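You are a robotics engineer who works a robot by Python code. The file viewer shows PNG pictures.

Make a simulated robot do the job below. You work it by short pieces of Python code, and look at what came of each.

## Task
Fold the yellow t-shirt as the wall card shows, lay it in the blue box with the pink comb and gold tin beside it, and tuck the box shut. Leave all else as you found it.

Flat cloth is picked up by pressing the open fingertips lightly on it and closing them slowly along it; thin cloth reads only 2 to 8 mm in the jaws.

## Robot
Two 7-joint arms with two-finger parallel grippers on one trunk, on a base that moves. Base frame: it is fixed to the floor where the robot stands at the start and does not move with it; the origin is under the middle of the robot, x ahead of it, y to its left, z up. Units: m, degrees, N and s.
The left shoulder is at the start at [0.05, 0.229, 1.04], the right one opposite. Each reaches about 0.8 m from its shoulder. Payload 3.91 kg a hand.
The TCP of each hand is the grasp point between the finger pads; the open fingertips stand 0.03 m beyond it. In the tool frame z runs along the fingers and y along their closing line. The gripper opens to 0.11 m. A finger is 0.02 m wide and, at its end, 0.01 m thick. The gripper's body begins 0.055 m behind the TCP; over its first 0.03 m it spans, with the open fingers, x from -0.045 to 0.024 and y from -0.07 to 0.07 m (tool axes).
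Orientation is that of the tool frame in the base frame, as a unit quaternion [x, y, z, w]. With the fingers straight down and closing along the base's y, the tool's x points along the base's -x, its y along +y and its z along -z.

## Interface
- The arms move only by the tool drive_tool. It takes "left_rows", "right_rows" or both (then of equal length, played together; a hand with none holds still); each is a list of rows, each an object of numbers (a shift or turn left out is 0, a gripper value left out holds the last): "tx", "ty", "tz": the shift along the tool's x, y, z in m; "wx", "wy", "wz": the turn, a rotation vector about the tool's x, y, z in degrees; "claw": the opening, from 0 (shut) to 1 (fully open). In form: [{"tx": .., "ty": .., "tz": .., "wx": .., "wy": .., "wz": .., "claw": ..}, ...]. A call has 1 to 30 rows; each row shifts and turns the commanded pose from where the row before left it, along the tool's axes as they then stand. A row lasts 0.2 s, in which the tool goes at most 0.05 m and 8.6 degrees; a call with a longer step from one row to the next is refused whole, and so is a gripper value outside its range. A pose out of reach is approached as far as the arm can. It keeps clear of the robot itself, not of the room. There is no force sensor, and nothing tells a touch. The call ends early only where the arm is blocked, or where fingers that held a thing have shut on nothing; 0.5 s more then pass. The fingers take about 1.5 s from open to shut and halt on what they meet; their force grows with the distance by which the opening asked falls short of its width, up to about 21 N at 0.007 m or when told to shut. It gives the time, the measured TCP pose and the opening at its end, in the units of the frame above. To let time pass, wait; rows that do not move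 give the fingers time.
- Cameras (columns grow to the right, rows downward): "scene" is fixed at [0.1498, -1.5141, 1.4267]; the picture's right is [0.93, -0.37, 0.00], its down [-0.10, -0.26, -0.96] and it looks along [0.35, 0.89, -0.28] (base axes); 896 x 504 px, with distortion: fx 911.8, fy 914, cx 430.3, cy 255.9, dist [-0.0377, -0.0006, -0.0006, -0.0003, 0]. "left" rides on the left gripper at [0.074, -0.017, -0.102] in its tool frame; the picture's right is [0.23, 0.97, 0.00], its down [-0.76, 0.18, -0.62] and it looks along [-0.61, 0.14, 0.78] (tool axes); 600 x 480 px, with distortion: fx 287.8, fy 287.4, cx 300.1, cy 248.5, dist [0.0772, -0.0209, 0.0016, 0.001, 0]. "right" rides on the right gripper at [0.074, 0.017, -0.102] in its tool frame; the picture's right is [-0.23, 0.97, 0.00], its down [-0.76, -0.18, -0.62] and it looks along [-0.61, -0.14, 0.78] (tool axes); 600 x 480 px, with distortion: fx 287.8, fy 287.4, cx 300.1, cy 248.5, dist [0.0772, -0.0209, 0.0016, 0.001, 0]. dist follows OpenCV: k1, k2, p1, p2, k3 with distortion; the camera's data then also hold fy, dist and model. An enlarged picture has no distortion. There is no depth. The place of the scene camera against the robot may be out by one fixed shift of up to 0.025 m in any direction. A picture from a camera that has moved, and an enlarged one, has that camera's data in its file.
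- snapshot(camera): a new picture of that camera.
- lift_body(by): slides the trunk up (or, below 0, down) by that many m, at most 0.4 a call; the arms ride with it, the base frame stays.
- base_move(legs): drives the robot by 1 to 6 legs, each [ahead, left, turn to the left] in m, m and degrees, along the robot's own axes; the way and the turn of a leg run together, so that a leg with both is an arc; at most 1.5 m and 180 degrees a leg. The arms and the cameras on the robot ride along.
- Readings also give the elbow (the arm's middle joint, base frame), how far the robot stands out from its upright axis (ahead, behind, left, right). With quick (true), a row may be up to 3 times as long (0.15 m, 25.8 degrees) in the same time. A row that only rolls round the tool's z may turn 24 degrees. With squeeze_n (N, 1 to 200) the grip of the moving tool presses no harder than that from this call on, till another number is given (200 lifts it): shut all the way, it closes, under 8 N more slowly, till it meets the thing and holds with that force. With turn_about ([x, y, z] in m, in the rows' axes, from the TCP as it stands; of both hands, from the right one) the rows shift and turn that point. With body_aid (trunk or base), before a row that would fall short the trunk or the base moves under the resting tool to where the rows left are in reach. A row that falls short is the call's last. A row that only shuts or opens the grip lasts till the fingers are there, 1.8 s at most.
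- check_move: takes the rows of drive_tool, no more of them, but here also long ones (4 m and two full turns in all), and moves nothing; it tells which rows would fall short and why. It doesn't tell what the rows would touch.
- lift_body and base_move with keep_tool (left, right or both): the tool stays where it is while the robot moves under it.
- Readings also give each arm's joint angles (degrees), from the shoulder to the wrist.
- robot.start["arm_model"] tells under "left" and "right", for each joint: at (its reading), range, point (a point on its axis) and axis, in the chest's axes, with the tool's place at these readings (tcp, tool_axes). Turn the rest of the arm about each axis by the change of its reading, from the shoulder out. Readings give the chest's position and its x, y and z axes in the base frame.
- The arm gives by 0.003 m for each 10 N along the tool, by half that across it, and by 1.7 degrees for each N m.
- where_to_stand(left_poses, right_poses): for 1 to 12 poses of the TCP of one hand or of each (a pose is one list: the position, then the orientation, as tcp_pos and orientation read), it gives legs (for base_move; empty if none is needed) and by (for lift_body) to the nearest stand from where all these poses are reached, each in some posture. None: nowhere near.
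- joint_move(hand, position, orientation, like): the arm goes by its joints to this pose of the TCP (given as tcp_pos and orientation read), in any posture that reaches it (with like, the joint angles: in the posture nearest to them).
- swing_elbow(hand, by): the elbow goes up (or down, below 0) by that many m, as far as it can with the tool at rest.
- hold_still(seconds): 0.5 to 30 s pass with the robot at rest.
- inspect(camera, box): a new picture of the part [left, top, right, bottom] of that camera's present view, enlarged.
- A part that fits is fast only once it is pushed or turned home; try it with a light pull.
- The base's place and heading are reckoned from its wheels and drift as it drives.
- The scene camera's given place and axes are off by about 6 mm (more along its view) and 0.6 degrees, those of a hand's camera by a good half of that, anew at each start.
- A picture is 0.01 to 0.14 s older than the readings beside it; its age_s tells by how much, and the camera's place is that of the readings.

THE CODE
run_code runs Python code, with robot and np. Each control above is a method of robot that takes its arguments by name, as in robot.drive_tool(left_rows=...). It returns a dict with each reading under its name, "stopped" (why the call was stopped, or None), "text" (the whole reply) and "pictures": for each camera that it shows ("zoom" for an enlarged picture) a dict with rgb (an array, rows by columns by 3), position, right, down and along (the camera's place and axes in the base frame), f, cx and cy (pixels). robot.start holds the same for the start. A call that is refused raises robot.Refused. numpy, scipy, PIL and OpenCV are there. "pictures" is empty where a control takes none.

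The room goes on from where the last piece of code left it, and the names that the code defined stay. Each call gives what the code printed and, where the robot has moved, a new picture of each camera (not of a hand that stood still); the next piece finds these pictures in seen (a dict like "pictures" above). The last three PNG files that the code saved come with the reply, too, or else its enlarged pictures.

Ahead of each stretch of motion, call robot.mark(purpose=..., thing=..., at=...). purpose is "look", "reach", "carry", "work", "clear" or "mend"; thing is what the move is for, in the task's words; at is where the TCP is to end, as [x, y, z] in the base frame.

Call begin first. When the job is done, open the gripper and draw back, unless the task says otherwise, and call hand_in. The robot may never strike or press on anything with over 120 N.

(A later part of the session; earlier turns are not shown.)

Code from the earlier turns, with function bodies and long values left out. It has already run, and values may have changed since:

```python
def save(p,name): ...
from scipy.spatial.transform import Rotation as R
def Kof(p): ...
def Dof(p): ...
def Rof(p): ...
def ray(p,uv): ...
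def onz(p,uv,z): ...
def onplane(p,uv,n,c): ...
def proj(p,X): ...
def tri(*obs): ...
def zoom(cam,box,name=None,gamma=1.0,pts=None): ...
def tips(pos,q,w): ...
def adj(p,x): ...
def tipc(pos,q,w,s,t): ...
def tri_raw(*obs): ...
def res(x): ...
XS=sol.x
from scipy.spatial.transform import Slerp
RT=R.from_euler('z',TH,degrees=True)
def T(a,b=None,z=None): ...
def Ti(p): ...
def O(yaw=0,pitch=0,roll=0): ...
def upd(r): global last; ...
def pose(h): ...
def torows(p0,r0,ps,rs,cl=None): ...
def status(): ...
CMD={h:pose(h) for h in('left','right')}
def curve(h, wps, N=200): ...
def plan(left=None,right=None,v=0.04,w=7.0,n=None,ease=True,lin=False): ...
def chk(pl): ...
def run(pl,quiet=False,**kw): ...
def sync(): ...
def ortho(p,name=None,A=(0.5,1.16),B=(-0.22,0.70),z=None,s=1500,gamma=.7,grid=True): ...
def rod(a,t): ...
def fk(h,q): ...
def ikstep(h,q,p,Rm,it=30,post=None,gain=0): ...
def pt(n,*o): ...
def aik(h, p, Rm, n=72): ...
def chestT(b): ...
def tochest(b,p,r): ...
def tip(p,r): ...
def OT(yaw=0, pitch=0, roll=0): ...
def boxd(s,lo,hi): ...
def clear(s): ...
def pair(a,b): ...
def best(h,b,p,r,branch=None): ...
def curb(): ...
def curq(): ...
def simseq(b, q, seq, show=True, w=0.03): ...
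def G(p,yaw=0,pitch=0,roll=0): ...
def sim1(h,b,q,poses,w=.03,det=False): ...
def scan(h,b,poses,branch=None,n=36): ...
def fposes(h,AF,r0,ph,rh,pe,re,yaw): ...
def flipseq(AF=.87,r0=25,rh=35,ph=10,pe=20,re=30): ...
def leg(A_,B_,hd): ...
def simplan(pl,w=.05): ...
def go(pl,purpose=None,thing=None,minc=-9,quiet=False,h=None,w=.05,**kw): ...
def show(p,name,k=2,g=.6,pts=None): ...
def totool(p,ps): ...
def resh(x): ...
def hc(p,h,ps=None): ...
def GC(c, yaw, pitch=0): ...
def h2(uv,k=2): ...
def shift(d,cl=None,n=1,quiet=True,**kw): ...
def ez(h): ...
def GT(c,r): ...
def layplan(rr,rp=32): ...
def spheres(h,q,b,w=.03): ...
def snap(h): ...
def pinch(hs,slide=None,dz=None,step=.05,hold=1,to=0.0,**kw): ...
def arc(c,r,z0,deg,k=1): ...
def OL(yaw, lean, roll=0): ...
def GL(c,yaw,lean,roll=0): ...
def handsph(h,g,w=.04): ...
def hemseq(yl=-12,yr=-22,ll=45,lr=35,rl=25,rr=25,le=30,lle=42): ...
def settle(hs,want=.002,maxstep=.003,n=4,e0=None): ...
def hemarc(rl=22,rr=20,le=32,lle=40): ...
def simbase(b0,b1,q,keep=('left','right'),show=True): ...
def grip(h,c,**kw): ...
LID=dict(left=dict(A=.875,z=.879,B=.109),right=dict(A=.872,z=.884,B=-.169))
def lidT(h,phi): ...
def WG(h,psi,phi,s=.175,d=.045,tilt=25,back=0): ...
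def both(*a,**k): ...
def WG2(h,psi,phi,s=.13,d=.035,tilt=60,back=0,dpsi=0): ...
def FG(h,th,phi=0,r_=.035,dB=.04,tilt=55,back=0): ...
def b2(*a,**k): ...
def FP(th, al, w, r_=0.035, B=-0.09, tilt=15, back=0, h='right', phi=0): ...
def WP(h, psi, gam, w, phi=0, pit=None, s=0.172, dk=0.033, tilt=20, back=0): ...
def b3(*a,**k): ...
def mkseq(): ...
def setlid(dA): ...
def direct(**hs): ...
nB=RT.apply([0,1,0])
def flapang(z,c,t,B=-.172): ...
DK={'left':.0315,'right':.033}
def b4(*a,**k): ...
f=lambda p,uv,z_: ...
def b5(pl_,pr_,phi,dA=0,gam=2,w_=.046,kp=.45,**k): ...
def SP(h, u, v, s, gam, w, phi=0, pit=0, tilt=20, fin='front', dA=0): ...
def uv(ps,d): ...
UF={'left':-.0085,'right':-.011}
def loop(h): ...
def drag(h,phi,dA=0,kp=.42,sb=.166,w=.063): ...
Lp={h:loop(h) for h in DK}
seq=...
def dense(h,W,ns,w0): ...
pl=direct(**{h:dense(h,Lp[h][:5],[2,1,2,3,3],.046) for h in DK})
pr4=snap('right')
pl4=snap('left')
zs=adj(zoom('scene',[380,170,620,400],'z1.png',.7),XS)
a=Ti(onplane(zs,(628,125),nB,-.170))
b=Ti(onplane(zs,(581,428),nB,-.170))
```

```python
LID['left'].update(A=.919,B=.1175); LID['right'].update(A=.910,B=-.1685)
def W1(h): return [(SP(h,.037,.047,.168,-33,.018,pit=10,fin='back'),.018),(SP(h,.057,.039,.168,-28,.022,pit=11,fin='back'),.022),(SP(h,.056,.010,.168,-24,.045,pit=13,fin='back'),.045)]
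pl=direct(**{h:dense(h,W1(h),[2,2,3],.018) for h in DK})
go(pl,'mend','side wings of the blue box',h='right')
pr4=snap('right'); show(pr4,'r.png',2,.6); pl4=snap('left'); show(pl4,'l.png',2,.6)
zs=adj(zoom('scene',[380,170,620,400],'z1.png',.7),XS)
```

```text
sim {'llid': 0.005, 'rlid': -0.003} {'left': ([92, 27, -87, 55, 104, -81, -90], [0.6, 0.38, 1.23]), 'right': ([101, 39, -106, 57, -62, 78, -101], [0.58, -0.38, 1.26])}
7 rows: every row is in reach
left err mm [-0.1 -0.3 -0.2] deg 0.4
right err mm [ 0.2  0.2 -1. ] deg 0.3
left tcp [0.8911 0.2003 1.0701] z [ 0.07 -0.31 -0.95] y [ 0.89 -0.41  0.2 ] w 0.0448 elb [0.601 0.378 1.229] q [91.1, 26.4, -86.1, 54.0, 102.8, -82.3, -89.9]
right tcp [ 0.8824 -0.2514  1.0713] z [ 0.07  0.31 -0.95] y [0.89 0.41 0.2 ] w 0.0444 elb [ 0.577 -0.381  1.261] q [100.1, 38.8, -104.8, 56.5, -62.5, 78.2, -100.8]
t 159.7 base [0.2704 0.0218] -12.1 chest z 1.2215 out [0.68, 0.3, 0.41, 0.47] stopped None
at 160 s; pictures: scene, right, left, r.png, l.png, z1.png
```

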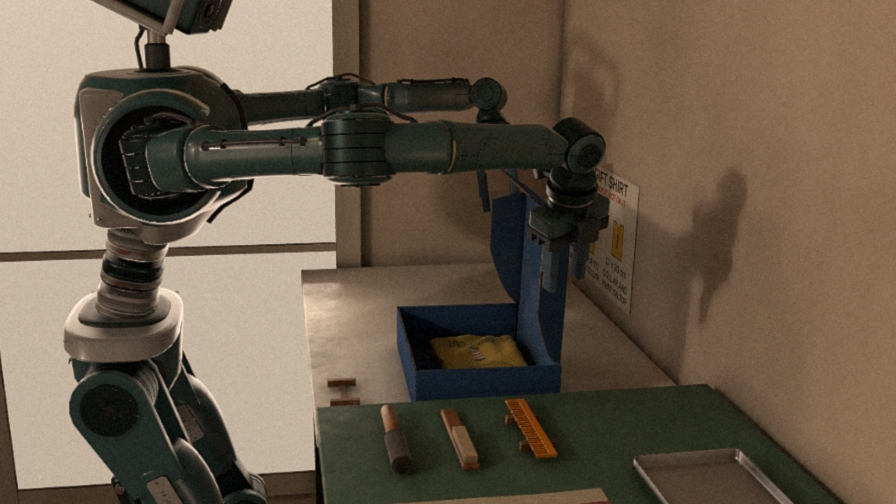

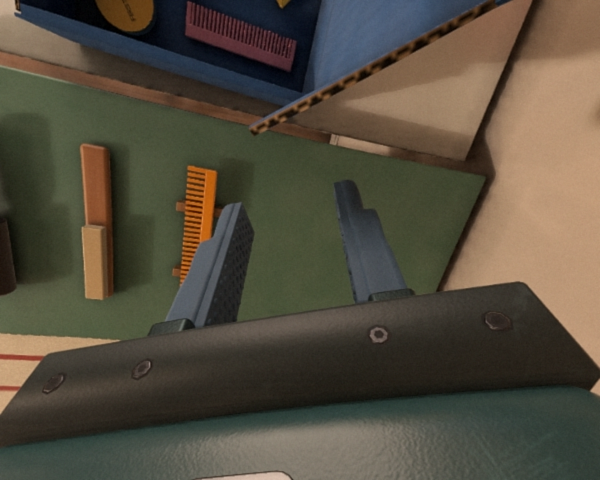

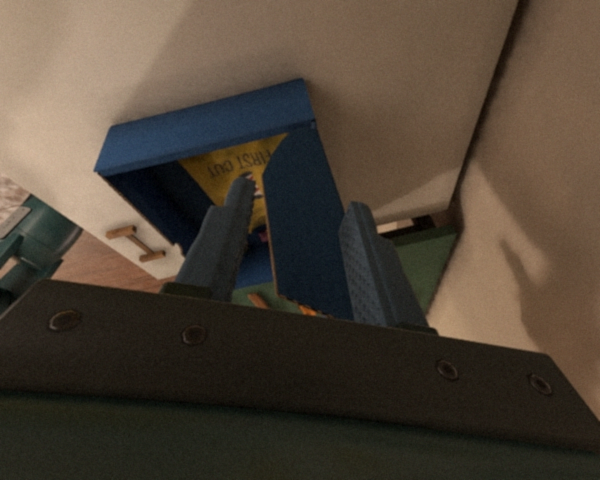

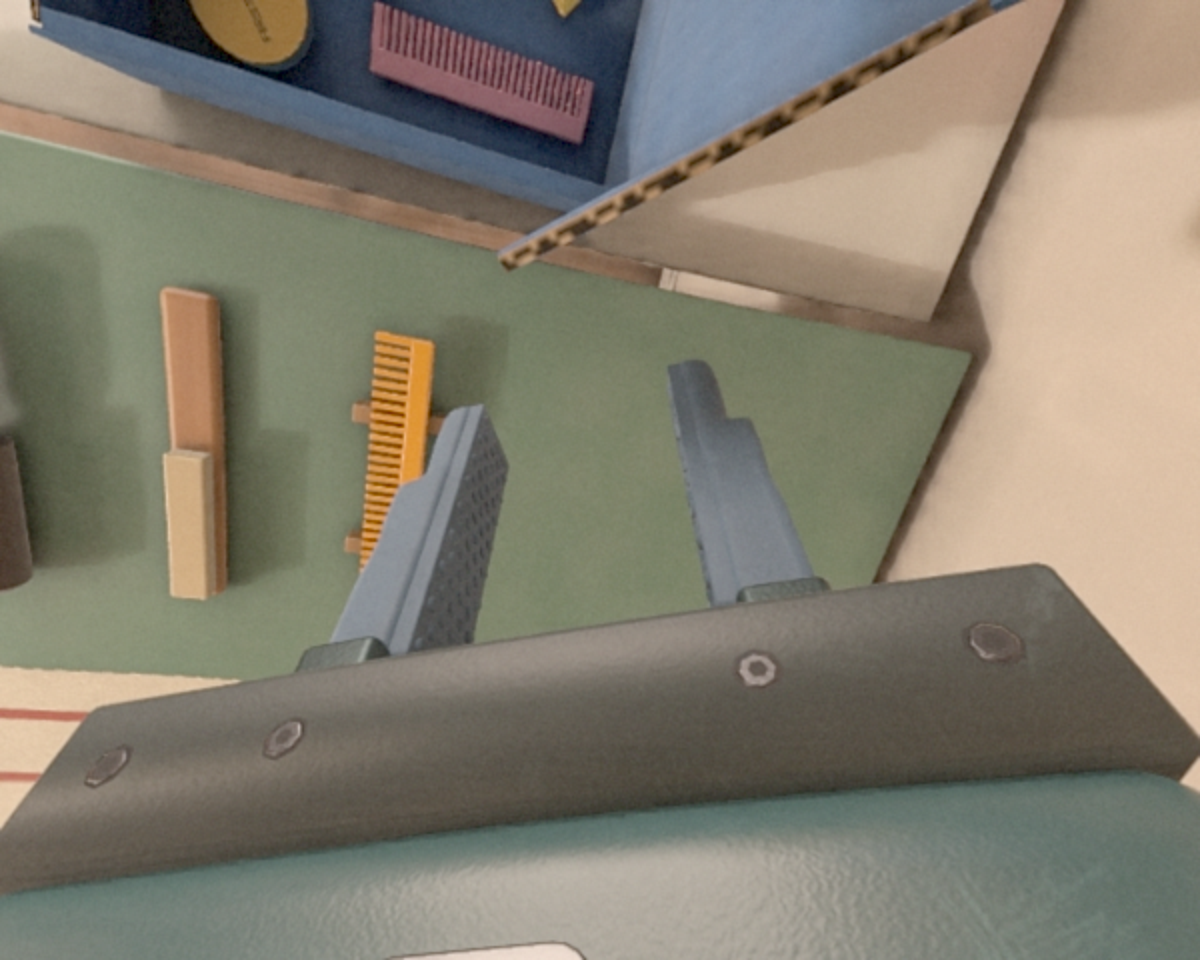

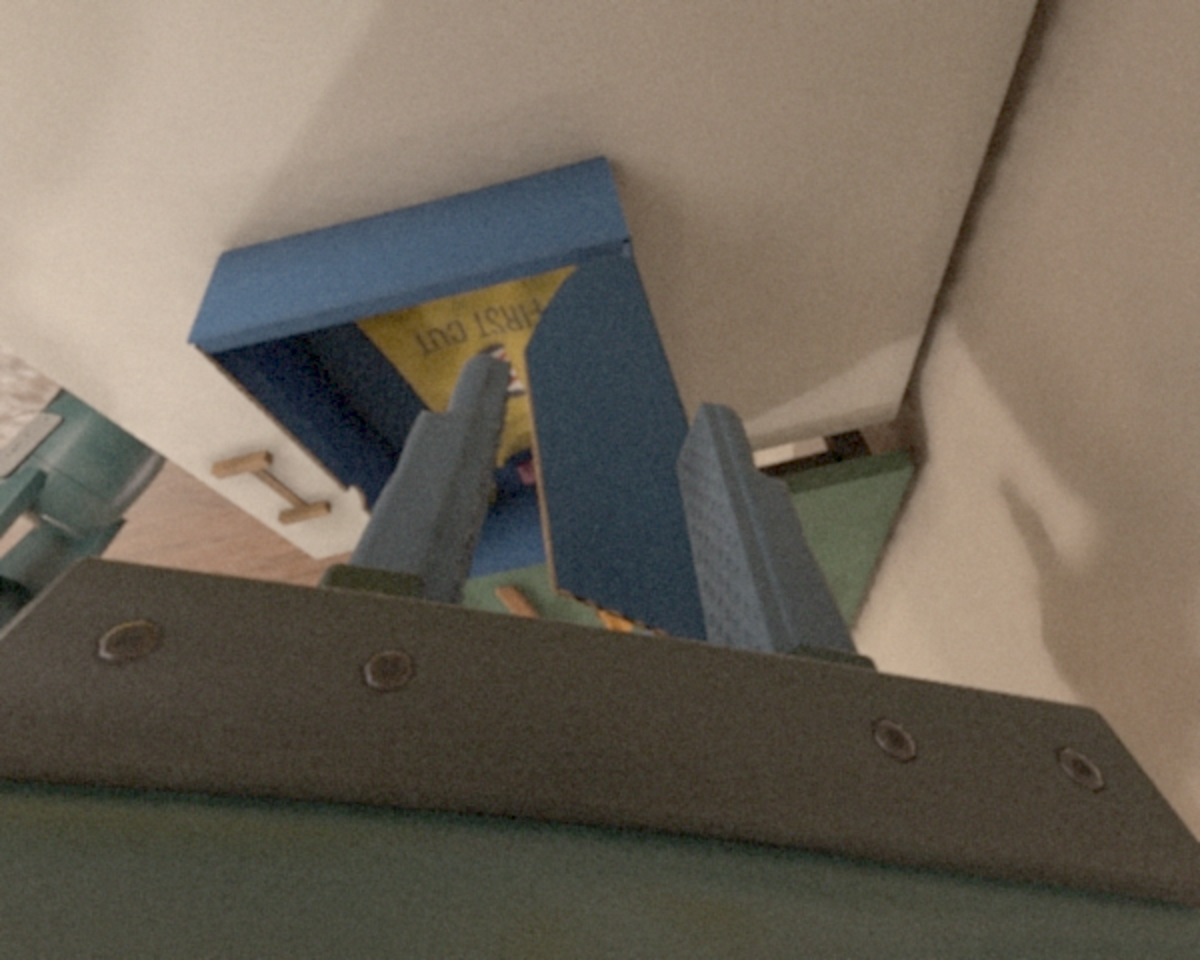

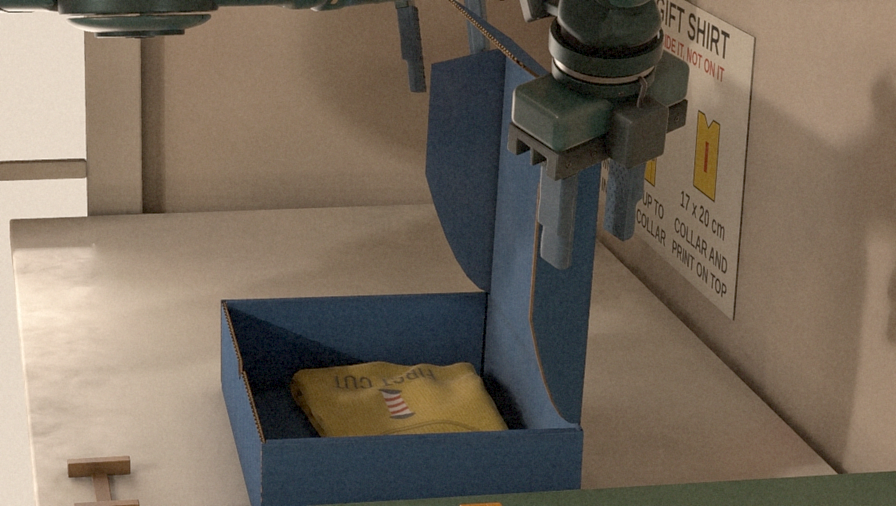

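```python
print('R crease top',f(pr4,(990,3),1.101),'outer top',f(pr4,(508,262),1.078),'front',f(pr4,(30,30),.883))
print('L outer top',f(pl4,(556,589),1.075),'outer low',f(pl4,(527,352),.974),'hinge',f(pl4,(632,256),.881),'crease',f(pl4,(688,425),1.0),f(pl4,(688,425),1.02))
a=Ti(onplane(zs,(597,200),nB,-.170)); b=Ti(onplane(zs,(581,428),nB,-.170)); print(a.round(4),b.round(4),'phi',np.degrees(np.arctan2(b[0]-a[0],a[2]-b[2])))
a=Ti(onplane(zs,(505,52),nB,.118)); b=Ti(onplane(zs,(488,292),nB,.118)); print(a.round(4),b.round(4),'phi',np.degrees(np.arctan2(b[0]-a[0],a[2]-b[2])))
```

```text
R crease top [ 0.9168 -0.1678  1.101 ] outer top [ 0.8604 -0.2099  1.078 ] front [ 0.6743 -0.1687  0.883 ]
L outer top [0.8724 0.1649 1.075 ] outer low [0.8694 0.1573 0.974 ] hinge [0.9196 0.12   0.881 ] crease [0.9219 0.1259 1.    ] [0.9191 0.1506 1.02  ]
[ 0.914  -0.17    1.0452] [ 0.9106 -0.17    0.8758] phi -1.1221956288698478
[0.9249 0.118  1.0873] [0.9177 0.118  0.8794] phi -1.9891576296381666
at 160 s; pictures: none, as the robot has not moved
```

```python
UF={'left':-.008,'right':-.011}
def drag(h,phi,dA=0,sb=.166,w=.063): return SP(h,UF[h]-w*np.sin(np.radians(32)),-.003,sb,-32,w,phi=phi,pit=14+phi*.33,fin='back',dA=dA)
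def W2(h): return [(SP(h,.036,.031,.158,-28,.064,pit=14),.064),(SP(h,.018,.042,.156,-30,.066,pit=14),.066),(SP(h,UF[h],.047,.154,-32,.063,pit=14),.063),
                   (drag(h,6,-.001),.063),(drag(h,18,-.004),.063),(drag(h,23,-.006),.063)]
pl=direct(**{h:dense(h,W2(h),[3,2,3,2,3,2],.045) for h in DK})
go(pl,'work','side wings and lid of the blue box',h='right')
pr4=snap('right'); show(pr4,'r.png',2,.6); pl4=snap('left'); show(pl4,'l.png',2,.6)
zs=adj(zoom('scene',[380,170,620,400],'z1.png',.7),XS)
```

```text
sim {'llid': -0.015, 'rlid': -0.016} {'left': ([91, 29, -90, 83, 93, -71, -73], [0.6, 0.39, 1.23]), 'right': ([104, 44, -109, 90, -74, 62, -83], [0.56, -0.4, 1.27])}
15 rows: every row is in reach
left err mm [1.2 2.3 6.1] deg 0.5
right err mm [ 0.6 -2.1  4.8] deg 0.7
left tcp [0.8278 0.1118 1.0581] z [ 0.18 -0.28 -0.94] y [ 0.78 -0.54  0.31] w 0.064 elb [0.595 0.391 1.235] q [92.8, 29.1, -91.5, 82.1, 94.7, -70.8, -73.8]
right tcp [ 0.8182 -0.1596  1.0588] z [ 0.18  0.28 -0.94] y [0.78 0.54 0.31] w 0.0644 elb [ 0.556 -0.403  1.28 ] q [105.9, 43.9, -110.4, 89.2, -72.8, 62.4, -84.2]
t 163.2 base [0.2704 0.0217] -12.1 chest z 1.2214 out [0.61, 0.3, 0.42, 0.5] stopped None
at 163 s; pictures: scene, right, left, r.png, l.png, z1.png
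```

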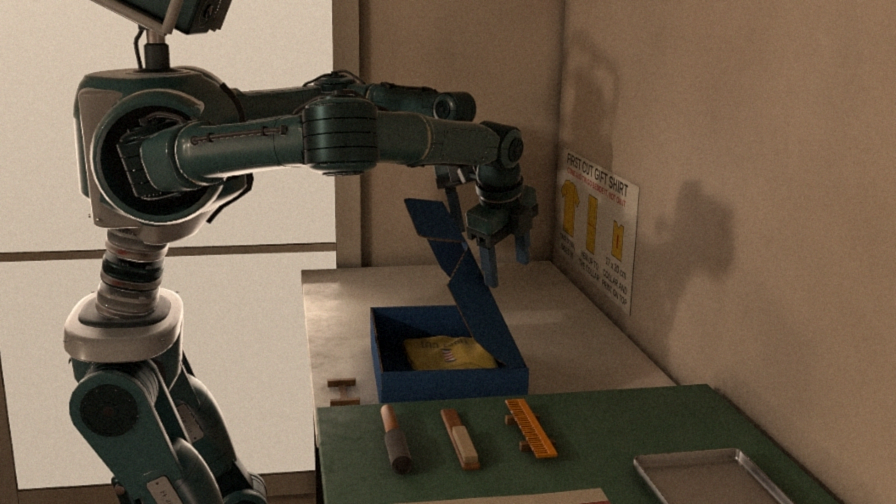

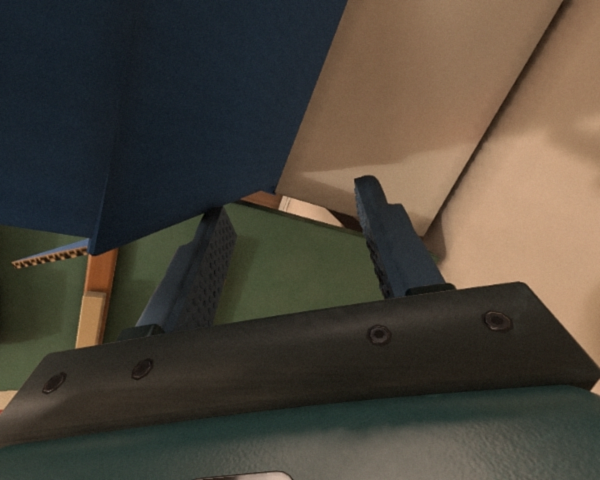

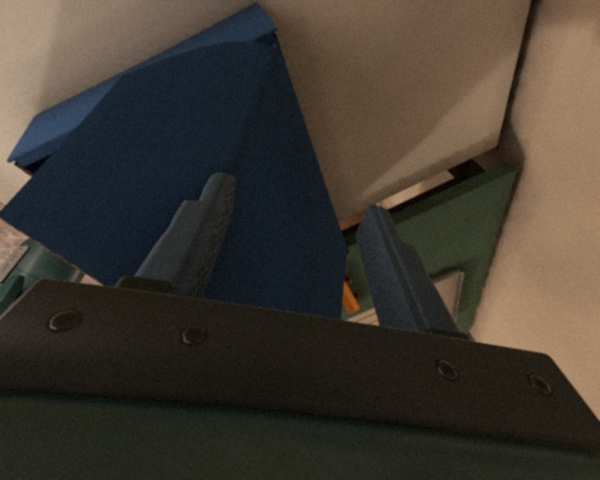

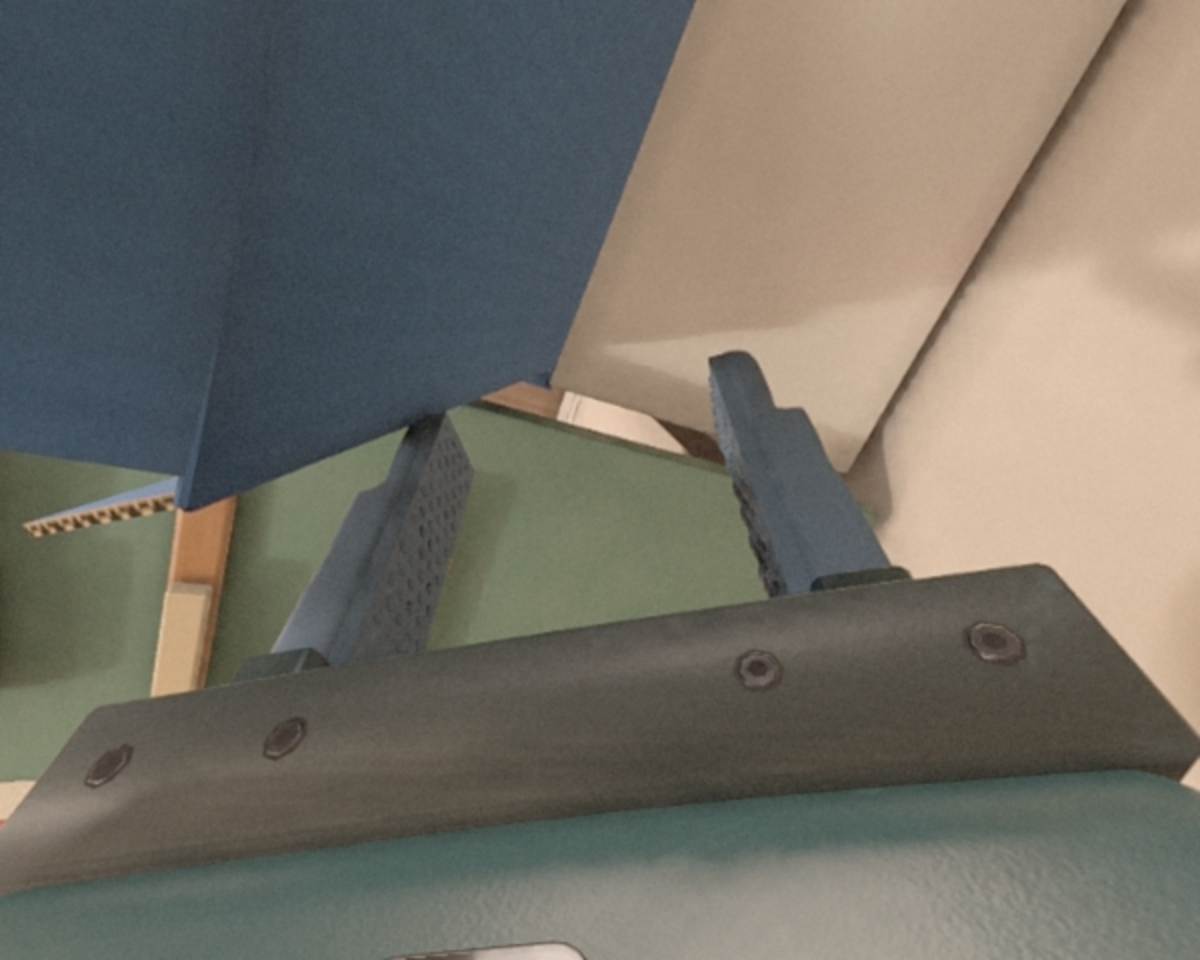

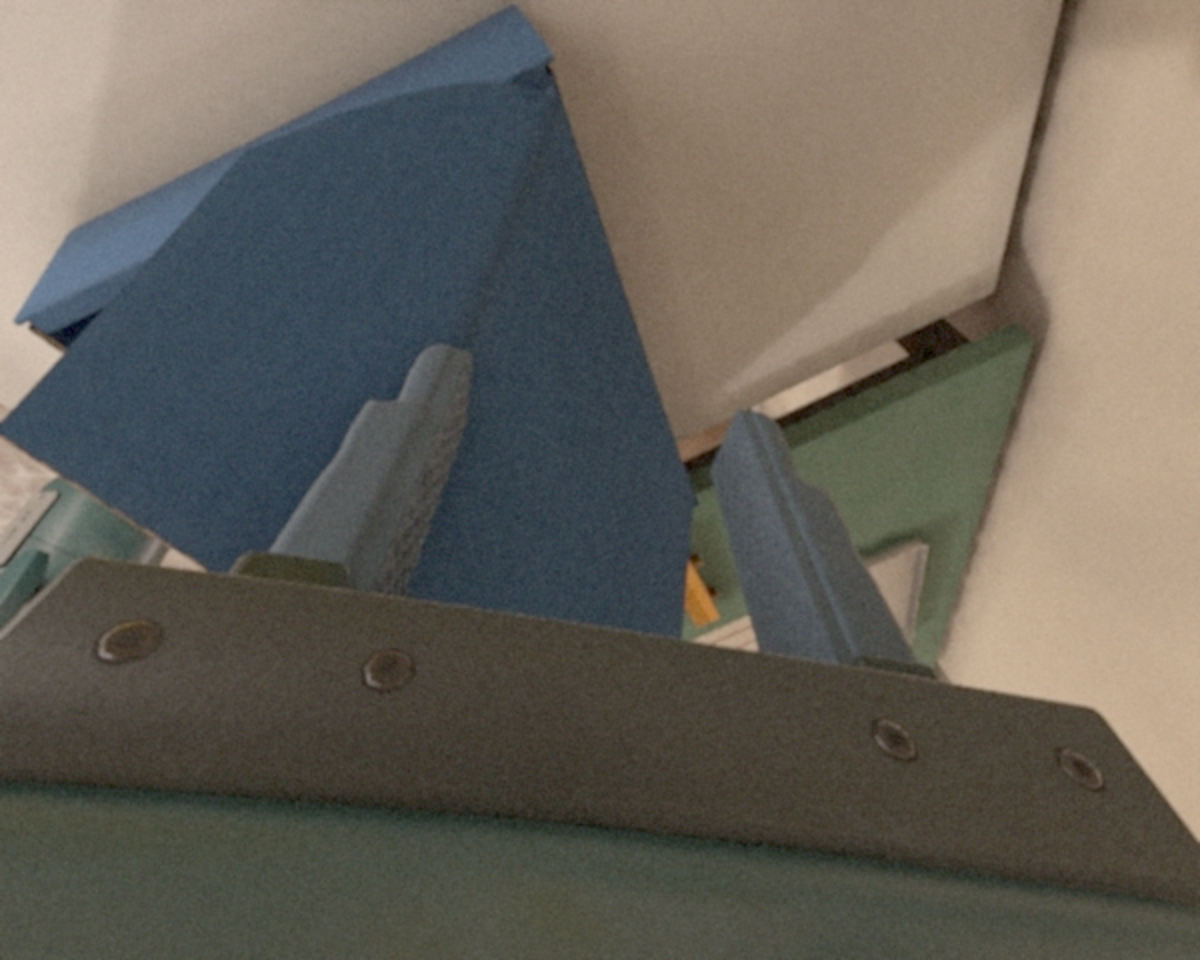

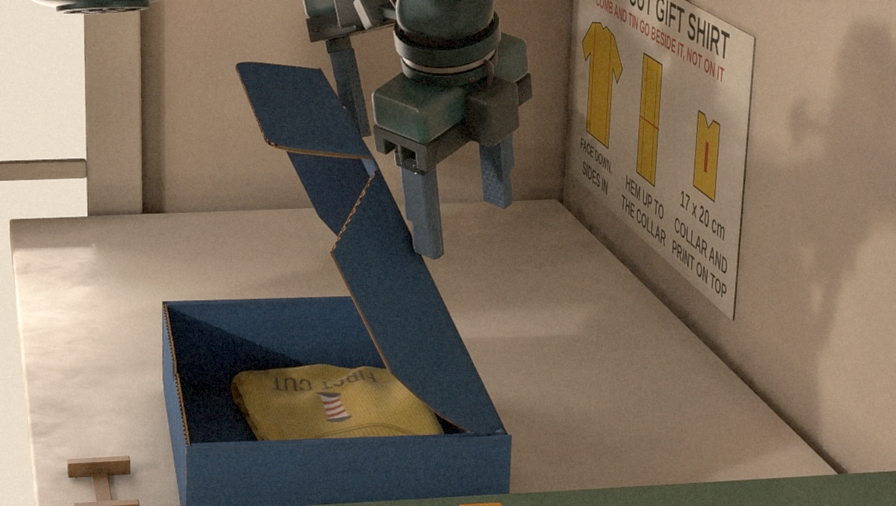

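```python
print('L back outer',f(pl4,(553,58),.879),'front outer',f(pl4,(16,322),.879),'hinge',f(pl4,(553,76),.881),'bottom back',f(pl4,(513,5),.799))
print('R back outer',f(pr4,(550,388),.883))
for nm,uv_ in [('FL',(163,302)),('FR',(186,443)),('BR',(511,435))]: print(nm,Ti(onz(zs,uv_,.881)).round(4))
a=Ti(onplane(zs,(372,160),nB,-.170)); b=Ti(onplane(zs,(507,433),nB,-.170)); print(a.round(4),b.round(4),'phi',np.degrees(np.arctan2(b[0]-a[0],a[2]-b[2])))
print('flap',flapang(zs,(372,160),(278,147),B=-.163))
print(ez('left'),ez('right'))
```

```text
L back outer [0.8693 0.1262 0.879 ] front outer [0.6397 0.1337 0.879 ] hinge [0.867  0.1221 0.881 ] bottom back [0.8693 0.1256 0.799 ]
R back outer [ 0.8537 -0.1776  0.883 ]
FL [0.6418 0.1279 0.881 ]
FR [ 0.6279 -0.1671  0.881 ]
BR [ 0.8544 -0.1867  0.881 ]
[ 0.755  -0.17    1.0799] [ 0.8562 -0.17    0.8754] phi 26.33934278759384
flap (array([ 0.7565, -0.163 ,  1.0779]), array([ 0.692 , -0.163 ,  1.0894]), np.float64(79.9))
0.0060878475299464 0.004787847529946321
at 163 s; pictures: none, as the robot has not moved
```

```python
HG={'left':np.array([.866,.119,.881]),'right':np.array([.854,-.170,.883])}; BY=-2.6
def LF(h,phi,dA=0): return R.from_euler('z',BY,degrees=True)*R.from_euler('y',-phi,degrees=True),HG[h]+np.array([dA,0,0])
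def LP(h,u,v,s,phi=0,dA=0):
    Rl,o=LF(h,phi,dA); return o+Rl.apply([-v,(1 if h=='left' else -1)*u,s])
def toL(h,X,phi=0,dA=0):
    Rl,o=LF(h,phi,dA); x=Rl.inv().apply(X-o); return np.array([(1 if h=='left' else -1)*x[1],-x[0],x[2]])
def PP(h,ps,gam,phi=0,pit=0,tilt=14,w=None,gap=0,oe=0,ov=.022,dA=0,D=.0675,vb=-.0025):
    sg=1 if h=='left' else -1; a=np.radians(ps); C=LP(h,D*np.cos(a),D*np.sin(a),.194,phi,dA)
    rt=R.from_euler('z',BY,degrees=True)*R.from_euler('y',-pit,degrees=True)*R.from_euler('z',sg*gam,degrees=True)*RT.inv()*OT(-90,0,-sg*tilt)
    # tool y points backward (+A), tool x toward +B
    def tcp(w_): return C-rt.apply([sg*oe,-w_/2+gap,.03-ov])
    if w is None:
        vs=lambda w_: max(toL(h,tcp(w_)+rt.apply([x,w_/2,z_]),phi,dA)[1] for x in(-.01,.01) for z_ in(.03,-.02))
        v0,v1=vs(.05),vs(.1); w=.05+.05*(vb-v0)/(v1-v0)
    return (tcp(w),RT*rt),w
for h in DK:
    for a in [dict(ps=52,gam=-42,gap=.012,w=.11),dict(ps=52,gam=-42),dict(ps=75,gam=-36),dict(ps=98,gam=-29),dict(ps=98,gam=-27,phi=25,pit=15),dict(ps=98,gam=-24,phi=58,pit=36)]:
        g,w_=PP(h,**a); rt=RT.inv()*g[1]; ph=a.get('phi',0)
        print(h,a,'w',round(w_,4),'tcp',g[0].round(3),'back tip',[toL(h,g[0]+rt.apply([x,w_/2,.03]),ph).round(3).tolist() for x in(-.01,.01)])
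seq=[('h',{h:PP(h,52,-42,gap=.012,w=.11)[0] for h in DK}),('a',{h:PP(h,75,-36)[0] for h in DK}),('b',{h:PP(h,98,-29)[0] for h in DK}),('c',{h:PP(h,98,-27,25,15)[0] for h in DK}),('d',{h:PP(h,98,-24,58,36)[0] for h in DK})]
_=simseq(curb(),curq(),seq,w=.1)
```

```text
left {'ps': 52, 'gam': -42, 'gap': 0.012, 'w': 0.11} w 0.11 tcp [0.847 0.134 1.083] back tip [[-0.035, -0.01, 0.175], [-0.021, -0.023, 0.17]]
left {'ps': 52, 'gam': -42} w 0.0885 tcp [0.848 0.133 1.083] back tip [[-0.029, -0.003, 0.175], [-0.014, -0.015, 0.17]]
left {'ps': 75, 'gam': -36} w 0.0946 tcp [0.84  0.111 1.083] back tip [[-0.05, -0.003, 0.175], [-0.035, -0.014, 0.17]]
left {'ps': 98, 'gam': -29} w 0.0876 tcp [0.837 0.091 1.083] back tip [[-0.065, -0.003, 0.175], [-0.048, -0.012, 0.17]]
left {'ps': 98, 'gam': -27, 'phi': 25, 'pit': 15} w 0.0904 tcp [0.76  0.096 1.047] back tip [[-0.064, -0.002, 0.163], [-0.047, -0.01, 0.156]]
left {'ps': 98, 'gam': -24, 'phi': 58, 'pit': 36} w 0.0969 tcp [0.697 0.099 0.96 ] back tip [[-0.063, -0.003, 0.146], [-0.045, -0.008, 0.138]]
right {'ps': 52, 'gam': -42, 'gap': 0.012, 'w': 0.11} w 0.11 tcp [ 0.833 -0.183  1.085] back tip [[-0.021, -0.023, 0.17], [-0.035, -0.01, 0.175]]
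right {'ps': 52, 'gam': -42} w 0.0885 tcp [ 0.834 -0.183  1.085] back tip [[-0.014, -0.015, 0.17], [-0.029, -0.002, 0.175]]
right {'ps': 75, 'gam': -36} w 0.0946 tcp [ 0.829 -0.16   1.085] back tip [[-0.035, -0.014, 0.17], [-0.05, -0.003, 0.175]]
right {'ps': 98, 'gam': -29} w 0.0876 tcp [ 0.828 -0.14   1.085] back tip [[-0.048, -0.012, 0.17], [-0.065, -0.002, 0.175]]
right {'ps': 98, 'gam': -27, 'phi': 25, 'pit': 15} w 0.0904 tcp [ 0.751 -0.137  1.049] back tip [[-0.047, -0.01, 0.156], [-0.064, -0.002, 0.163]]
right {'ps': 98, 'gam': -24, 'phi': 58, 'pit': 36} w 0.0969 tcp [ 0.687 -0.135  0.962] back tip [[-0.045, -0.008, 0.138], [-0.063, -0.003, 0.146]]
h {'llid': -0.012, 'rlid': -0.012} {}
     left [  95   15  -91   49  108  -96 -100] elb [0.62 0.32 1.25]
     right [ 105   31 -109   62  -60   89 -101] elb [ 0.59 -0.35  1.28]
a {'llid': -0.012, 'rlid': -0.012} {}
     left [ 95  14 -91  53 108 -93 -90] elb [0.62 0.32 1.25]
     right [ 105   31 -109   66  -59   86  -92] elb [ 0.59 -0.34  1.29]
b {'llid': -0.012, 'rlid': -0.012} {}
     left [ 95  14 -91  55 108 -91 -81] elb [0.62 0.31 1.25]
     right [ 106   30 -110   68  -59   83  -82] elb [ 0.59 -0.34  1.29]
c {'llid': -0.012, 'rlid': -0.004} {}
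     left [ 96  31 -96  97  93 -72 -56] elb [0.59 0.4  1.25]
     right [ 112   45 -117  106  -78   61  -59] elb [ 0.54 -0.41  1.3 ]
d {'lbox': 0.021, 'rbox': 0.018} {}
     left [  87   38 -107  123   45  -62  -22] elb [0.57 0.43 1.2 ]
     right [ 103   52 -127  131 -138   52  -16] elb [ 0.53 -0.44  1.25]
at 163 s; pictures: none, as the robot has not moved
```

```python
def W3(h):
    g,w_=PP(h,52,-42,gap=.013,w=.11); p0=Ti(CMD[h][0]); sl=Slerp([0,1],R.concatenate([CMD[h][1],g[1]]))
    mid=(p0+(g[0]-p0)*np.array([.55,.35,.6]),sl(.5))
    return [(mid,.095),(g,.11)]
pl=direct(**{h:dense(h,W3(h),[4,4],.063) for h in DK})
go(pl,'mend','side wings of the blue box',h='right',w=.1)
pr4=snap('right'); show(pr4,'r.png',2,.6); pl4=snap('left'); show(pl4,'l.png',2,.6)
zs=adj(zoom('scene',[380,170,620,400],'z1.png',.7),XS)
```

```text
sim {'llid': -0.012, 'rlid': -0.012} {'left': ([95, 15, -91, 50, 107, -96, -99], [0.62, 0.32, 1.25]), 'right': ([105, 32, -109, 63, -60, 89, -101], [0.59, -0.35, 1.28])}
8 rows: every row is in reach
left err mm [-0.2 -0.9  0.2] deg 0.2
right err mm [ 0.1 -0.5 -1.2] deg 0.2
left tcp [0.8458 0.1339 1.083 ] z [-0.17 -0.17 -0.97] y [ 0.71 -0.7   0.  ] w 0.1096 elb [0.62  0.318 1.246] q [94.7, 15.0, -90.0, 50.0, 106.3, -96.2, -99.0]
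right tcp [ 0.8328 -0.1845  1.0836] z [-0.16  0.19 -0.97] y [ 0.77  0.64 -0.  ] w 0.11 elb [ 0.592 -0.349  1.283] q [104.4, 32.0, -108.6, 62.8, -60.4, 88.9, -100.9]
t 165.3 base [0.2703 0.0217] -12.1 chest z 1.2211 out [0.66, 0.3, 0.35, 0.45] stopped None
at 165 s; pictures: scene, right, left, r.png, l.png, z1.png
```

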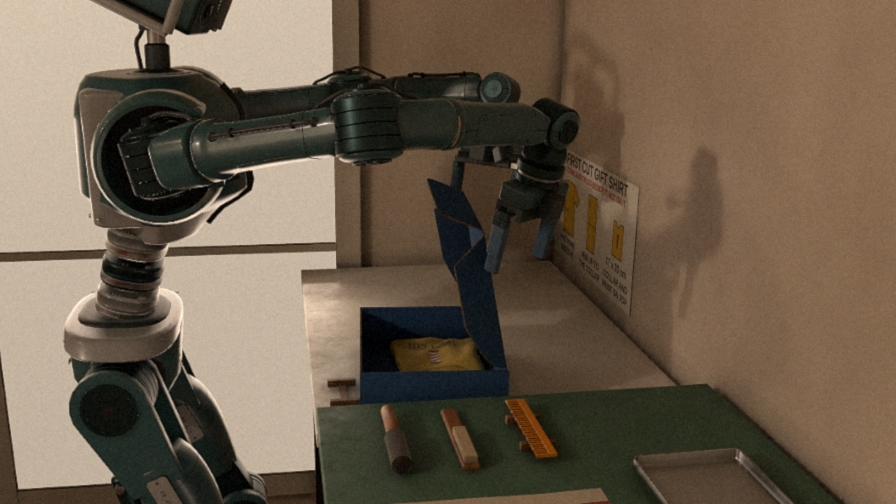

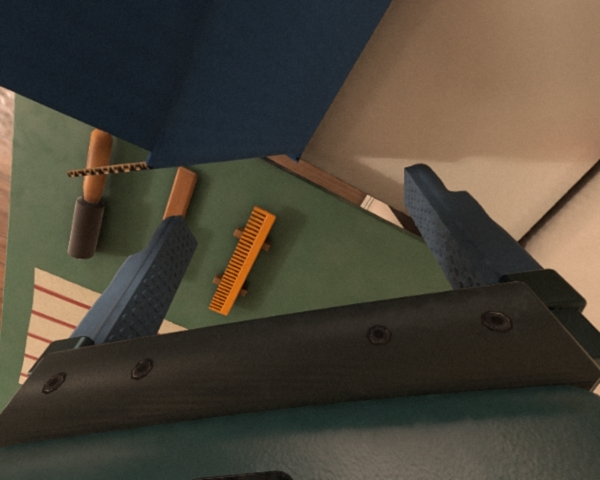

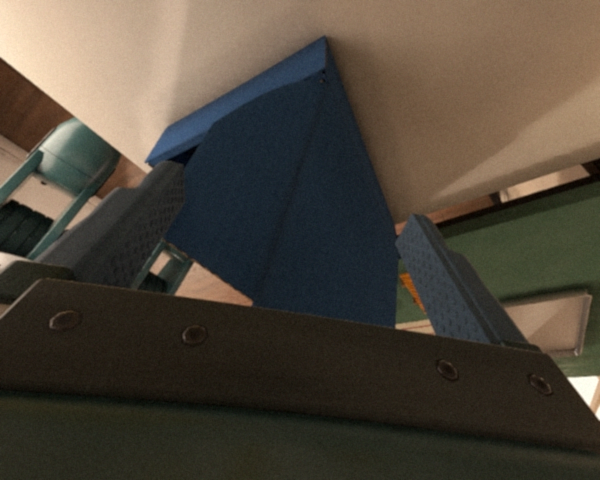

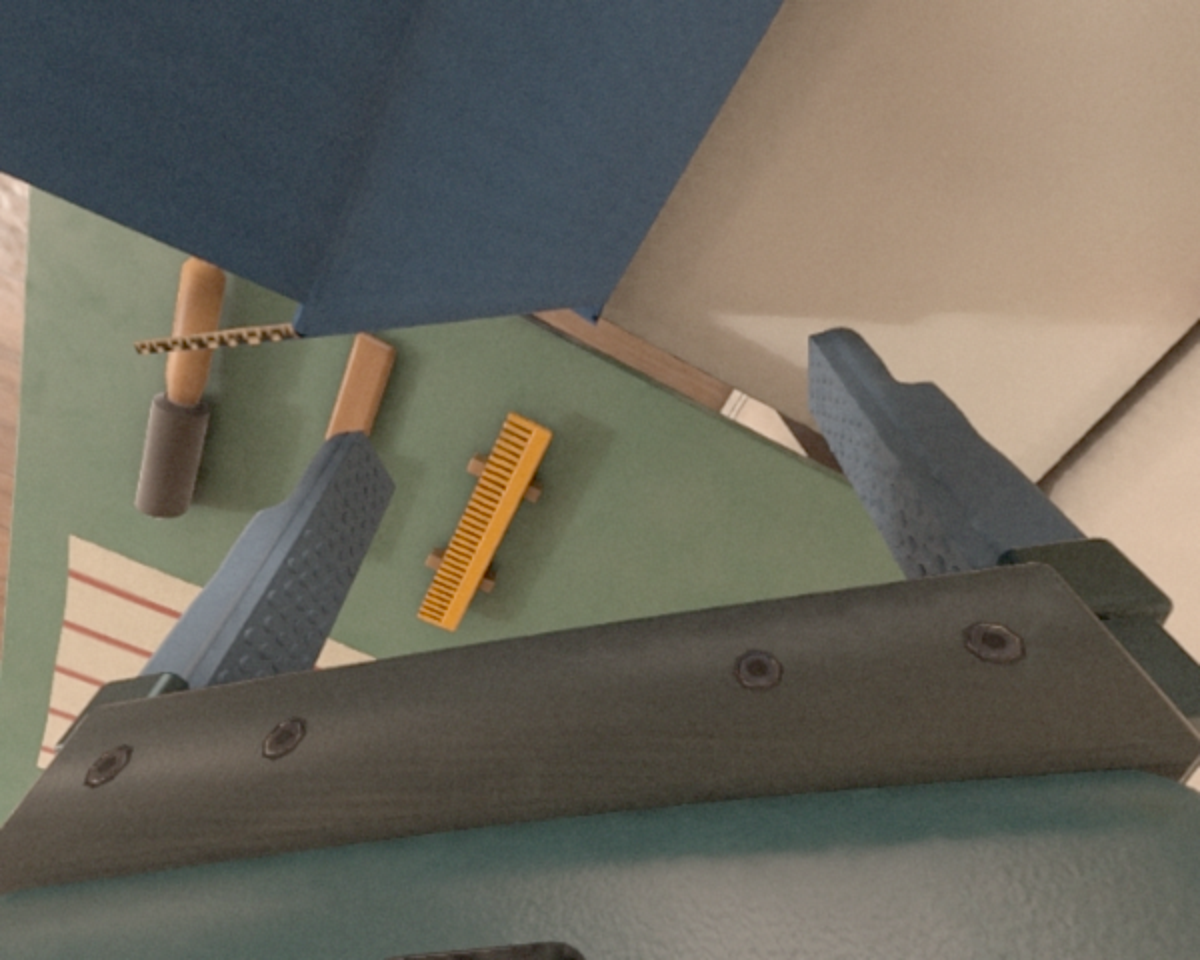

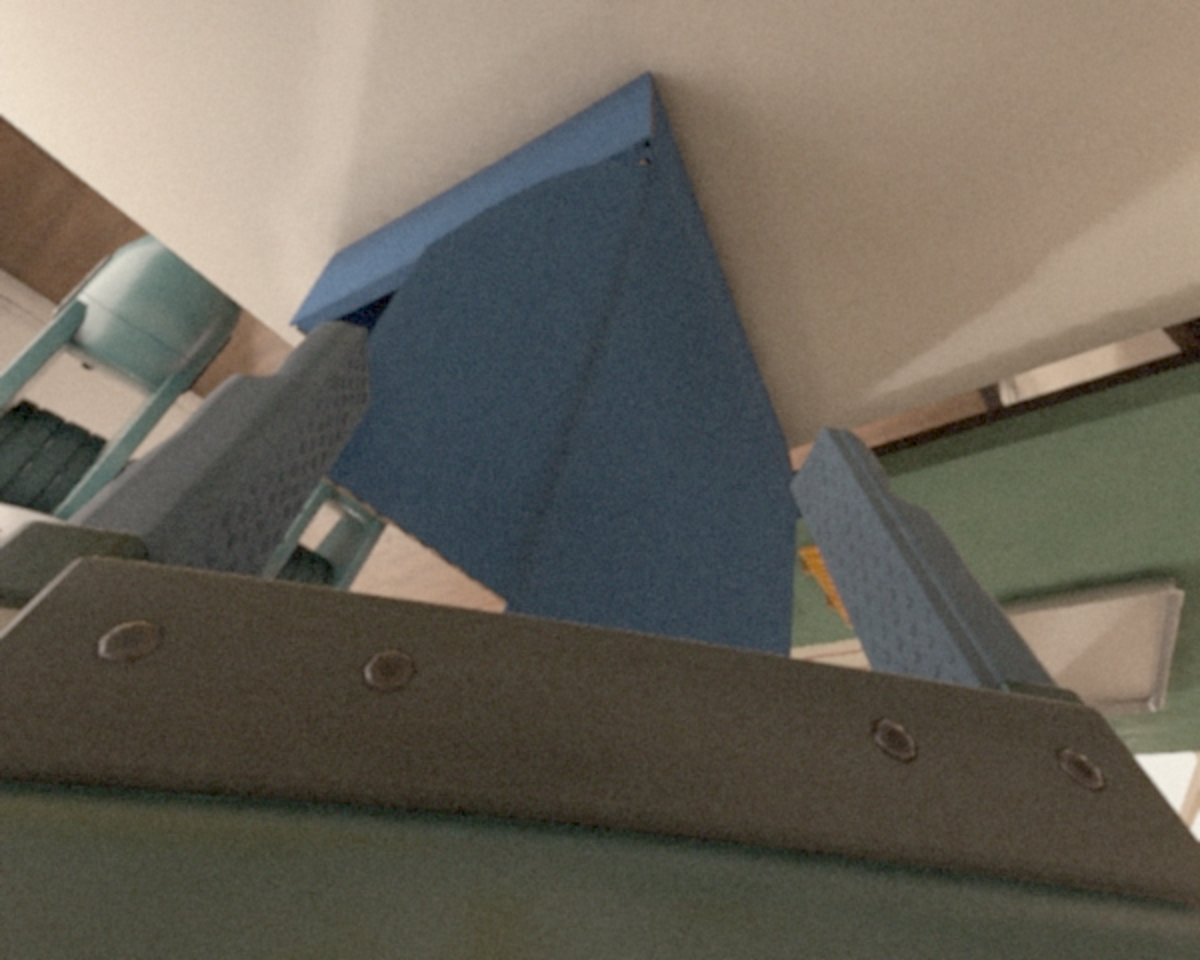

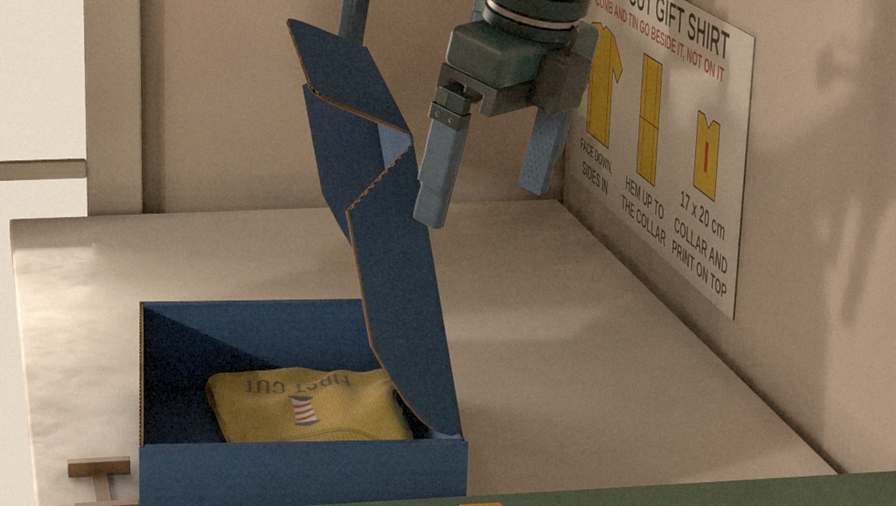

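```python
print('L back outer',f(pl4,(652,138),.879),'front outer',f(pl4,(291,324),.879),'hinge',f(pl4,(648,164),.881),'bottom back',f(pl4,(650,72),.799))
print('R back outer',f(pr4,(597,322),.883))
for nm,uv_ in [('FL',(140,302)),('FR',(140,446)),('BR',(467,441))]: print(nm,Ti(onz(zs,uv_,.881)).round(4))
a=Ti(onplane(zs,(410,134),nB,-.170)); b=Ti(onplane(zs,(461,436),nB,-.170)); ph=np.arctan2(b[0]-a[0],a[2]-b[2]); print(a.round(4),b.round(4),'phi',np.degrees(ph))
zc=.194*np.cos(ph)-.053*np.sin(ph)
print('R corner',f(pr4,(300,334),.883+.221*np.cos(ph)),'R outer top',f(pr4,(137,349),.883+zc))
print('L outer top',f(pl4,(328,477),.881+zc),'L crease top',f(pl4,(506,603),.881+.217*np.cos(ph)))
X,e=tri((pr4,np.array((137,349))/2-.25),(zs,(347,210))); print('tri R',Ti(X).round(4),e)
X,e=tri((pl4,np.array((328,477))/2-.25),(zs,(303,86))); print('tri L',Ti(X).round(4),e)
z=zoom('scene',[300,340,440,420],'z2.png',.7)
```

```text
L back outer [0.8513 0.1189 0.879 ] front outer [0.6236 0.1367 0.879 ] hinge [0.8454 0.1114 0.881 ] bottom back [0.85   0.1193 0.799 ]
R back outer [ 0.821  -0.1829  0.883 ]
FL [0.6229 0.1306 0.881 ]
FR [ 0.596  -0.1675  0.881 ]
BR [ 0.8213 -0.1924  0.881 ]
[ 0.7808 -0.17    1.097 ] [ 0.8227 -0.17    0.8752] phi 10.7188809980595
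R corner [ 0.7762 -0.1744  1.1001] R outer top [ 0.7271 -0.211   1.0638]
L outer top [0.7672 0.1493 1.0618] L crease top [0.8091 0.1157 1.0942]
tri R [ 0.7275 -0.2133  1.06  ] [0.0026, 0.0026]
tri L [0.7616 0.1466 1.0574] [0.0002, 0.0002]
at 165 s; pictures: z2.png
```

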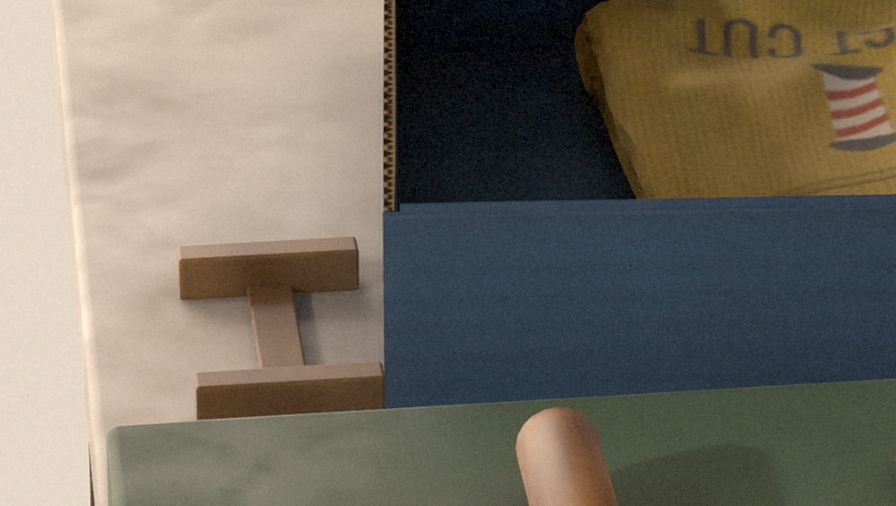

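```python
HG={'left':np.array([.847,.112,.881]),'right':np.array([.820,-.175,.883])}; BY=-5.2; PH=10.8
def W4(h):
    sg=1 if h=='left' else -1
    g,w_=PP(h,51,-42,PH,8,gap=.012,w=.11); p0=Ti(CMD[h][0]); sl=Slerp([0,1],R.concatenate([CMD[h][1],g[1]])); d=g[0]-p0
    return [((p0+d*.35+np.array([0,sg*.010,0]),sl(.35)),.11),((p0+d*.85+np.array([0,sg*.009,0]),sl(.85)),.11),(g,.11)]
for h in DK:
    for g,w_ in [((Ti(CMD[h][0]),CMD[h][1]),.11)]+W4(h):
        rt=RT.inv()*g[1]; sg=1 if h=='left' else -1
        print(h,g[0].round(3),[toL(h,g[0]+rt.apply([-sg*.01,y,.02]),PH).round(3).tolist() for y in(-.055,.055)])
pl=direct(**{h:dense(h,W4(h),[2,2,2],.11) for h in DK})
go(pl,'reach','side wings of the blue box',h='right',w=.11)
pr4=snap('right'); show(pr4,'r.png',2,.6); pl4=snap('left'); show(pl4,'l.png',2,.6)
zs=adj(zoom('scene',[340,170,580,400],'z1.png',.7),XS)
```

```text
left [0.846 0.135 1.083] [[0.046, 0.019, 0.192], [-0.024, -0.064, 0.176]]
left [0.827 0.144 1.08 ] [[0.054, 0.038, 0.19], [-0.017, -0.045, 0.178]]
left [0.801 0.142 1.075] [[0.051, 0.063, 0.187], [-0.022, -0.019, 0.181]]
left [0.793 0.132 1.074] [[0.041, 0.07, 0.186], [-0.032, -0.011, 0.182]]
right [ 0.833 -0.184  1.085] [[0.036, 0.001, 0.188], [-0.041, -0.076, 0.174]]
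right [ 0.808 -0.194  1.082] [[0.048, 0.024, 0.187], [-0.028, -0.055, 0.176]]
right [ 0.773 -0.194  1.077] [[0.049, 0.059, 0.186], [-0.025, -0.022, 0.18]]
right [ 0.763 -0.185  1.076] [[0.041, 0.07, 0.186], [-0.032, -0.011, 0.182]]
sim {'llid': -0.012, 'rlid': -0.01} {'left': ([95, 28, -90, 80, 102, -86, -87], [0.6, 0.39, 1.24]), 'right': ([110, 47, -111, 94, -69, 76, -84], [0.54, -0.42, 1.29])}
6 rows: every row is in reach
left err mm [ 0.4 -0.2  0.4] deg 0.2
right err mm [-0.8 -0.4 -0.4] deg 0.2
left tcp [0.793  0.132  1.0744] z [-0.05 -0.18 -0.98] y [ 0.67 -0.73  0.1 ] w 0.1096 elb [0.597 0.385 1.248] q [95.6, 28.0, -91.2, 79.5, 103.0, -86.0, -87.3]
right tcp [ 0.762  -0.1854  1.0756] z [-0.01  0.18 -0.98] y [0.79 0.6  0.1 ] w 0.11 elb [ 0.539 -0.416  1.295] q [111.1, 47.2, -111.9, 94.8, -68.3, 76.0, -84.3]
t 166.9 base [0.2704 0.0218] -12.1 chest z 1.2208 out [0.6, 0.3, 0.42, 0.52] stopped None
at 167 s; pictures: scene, right, left, r.png, l.png, z1.png
```

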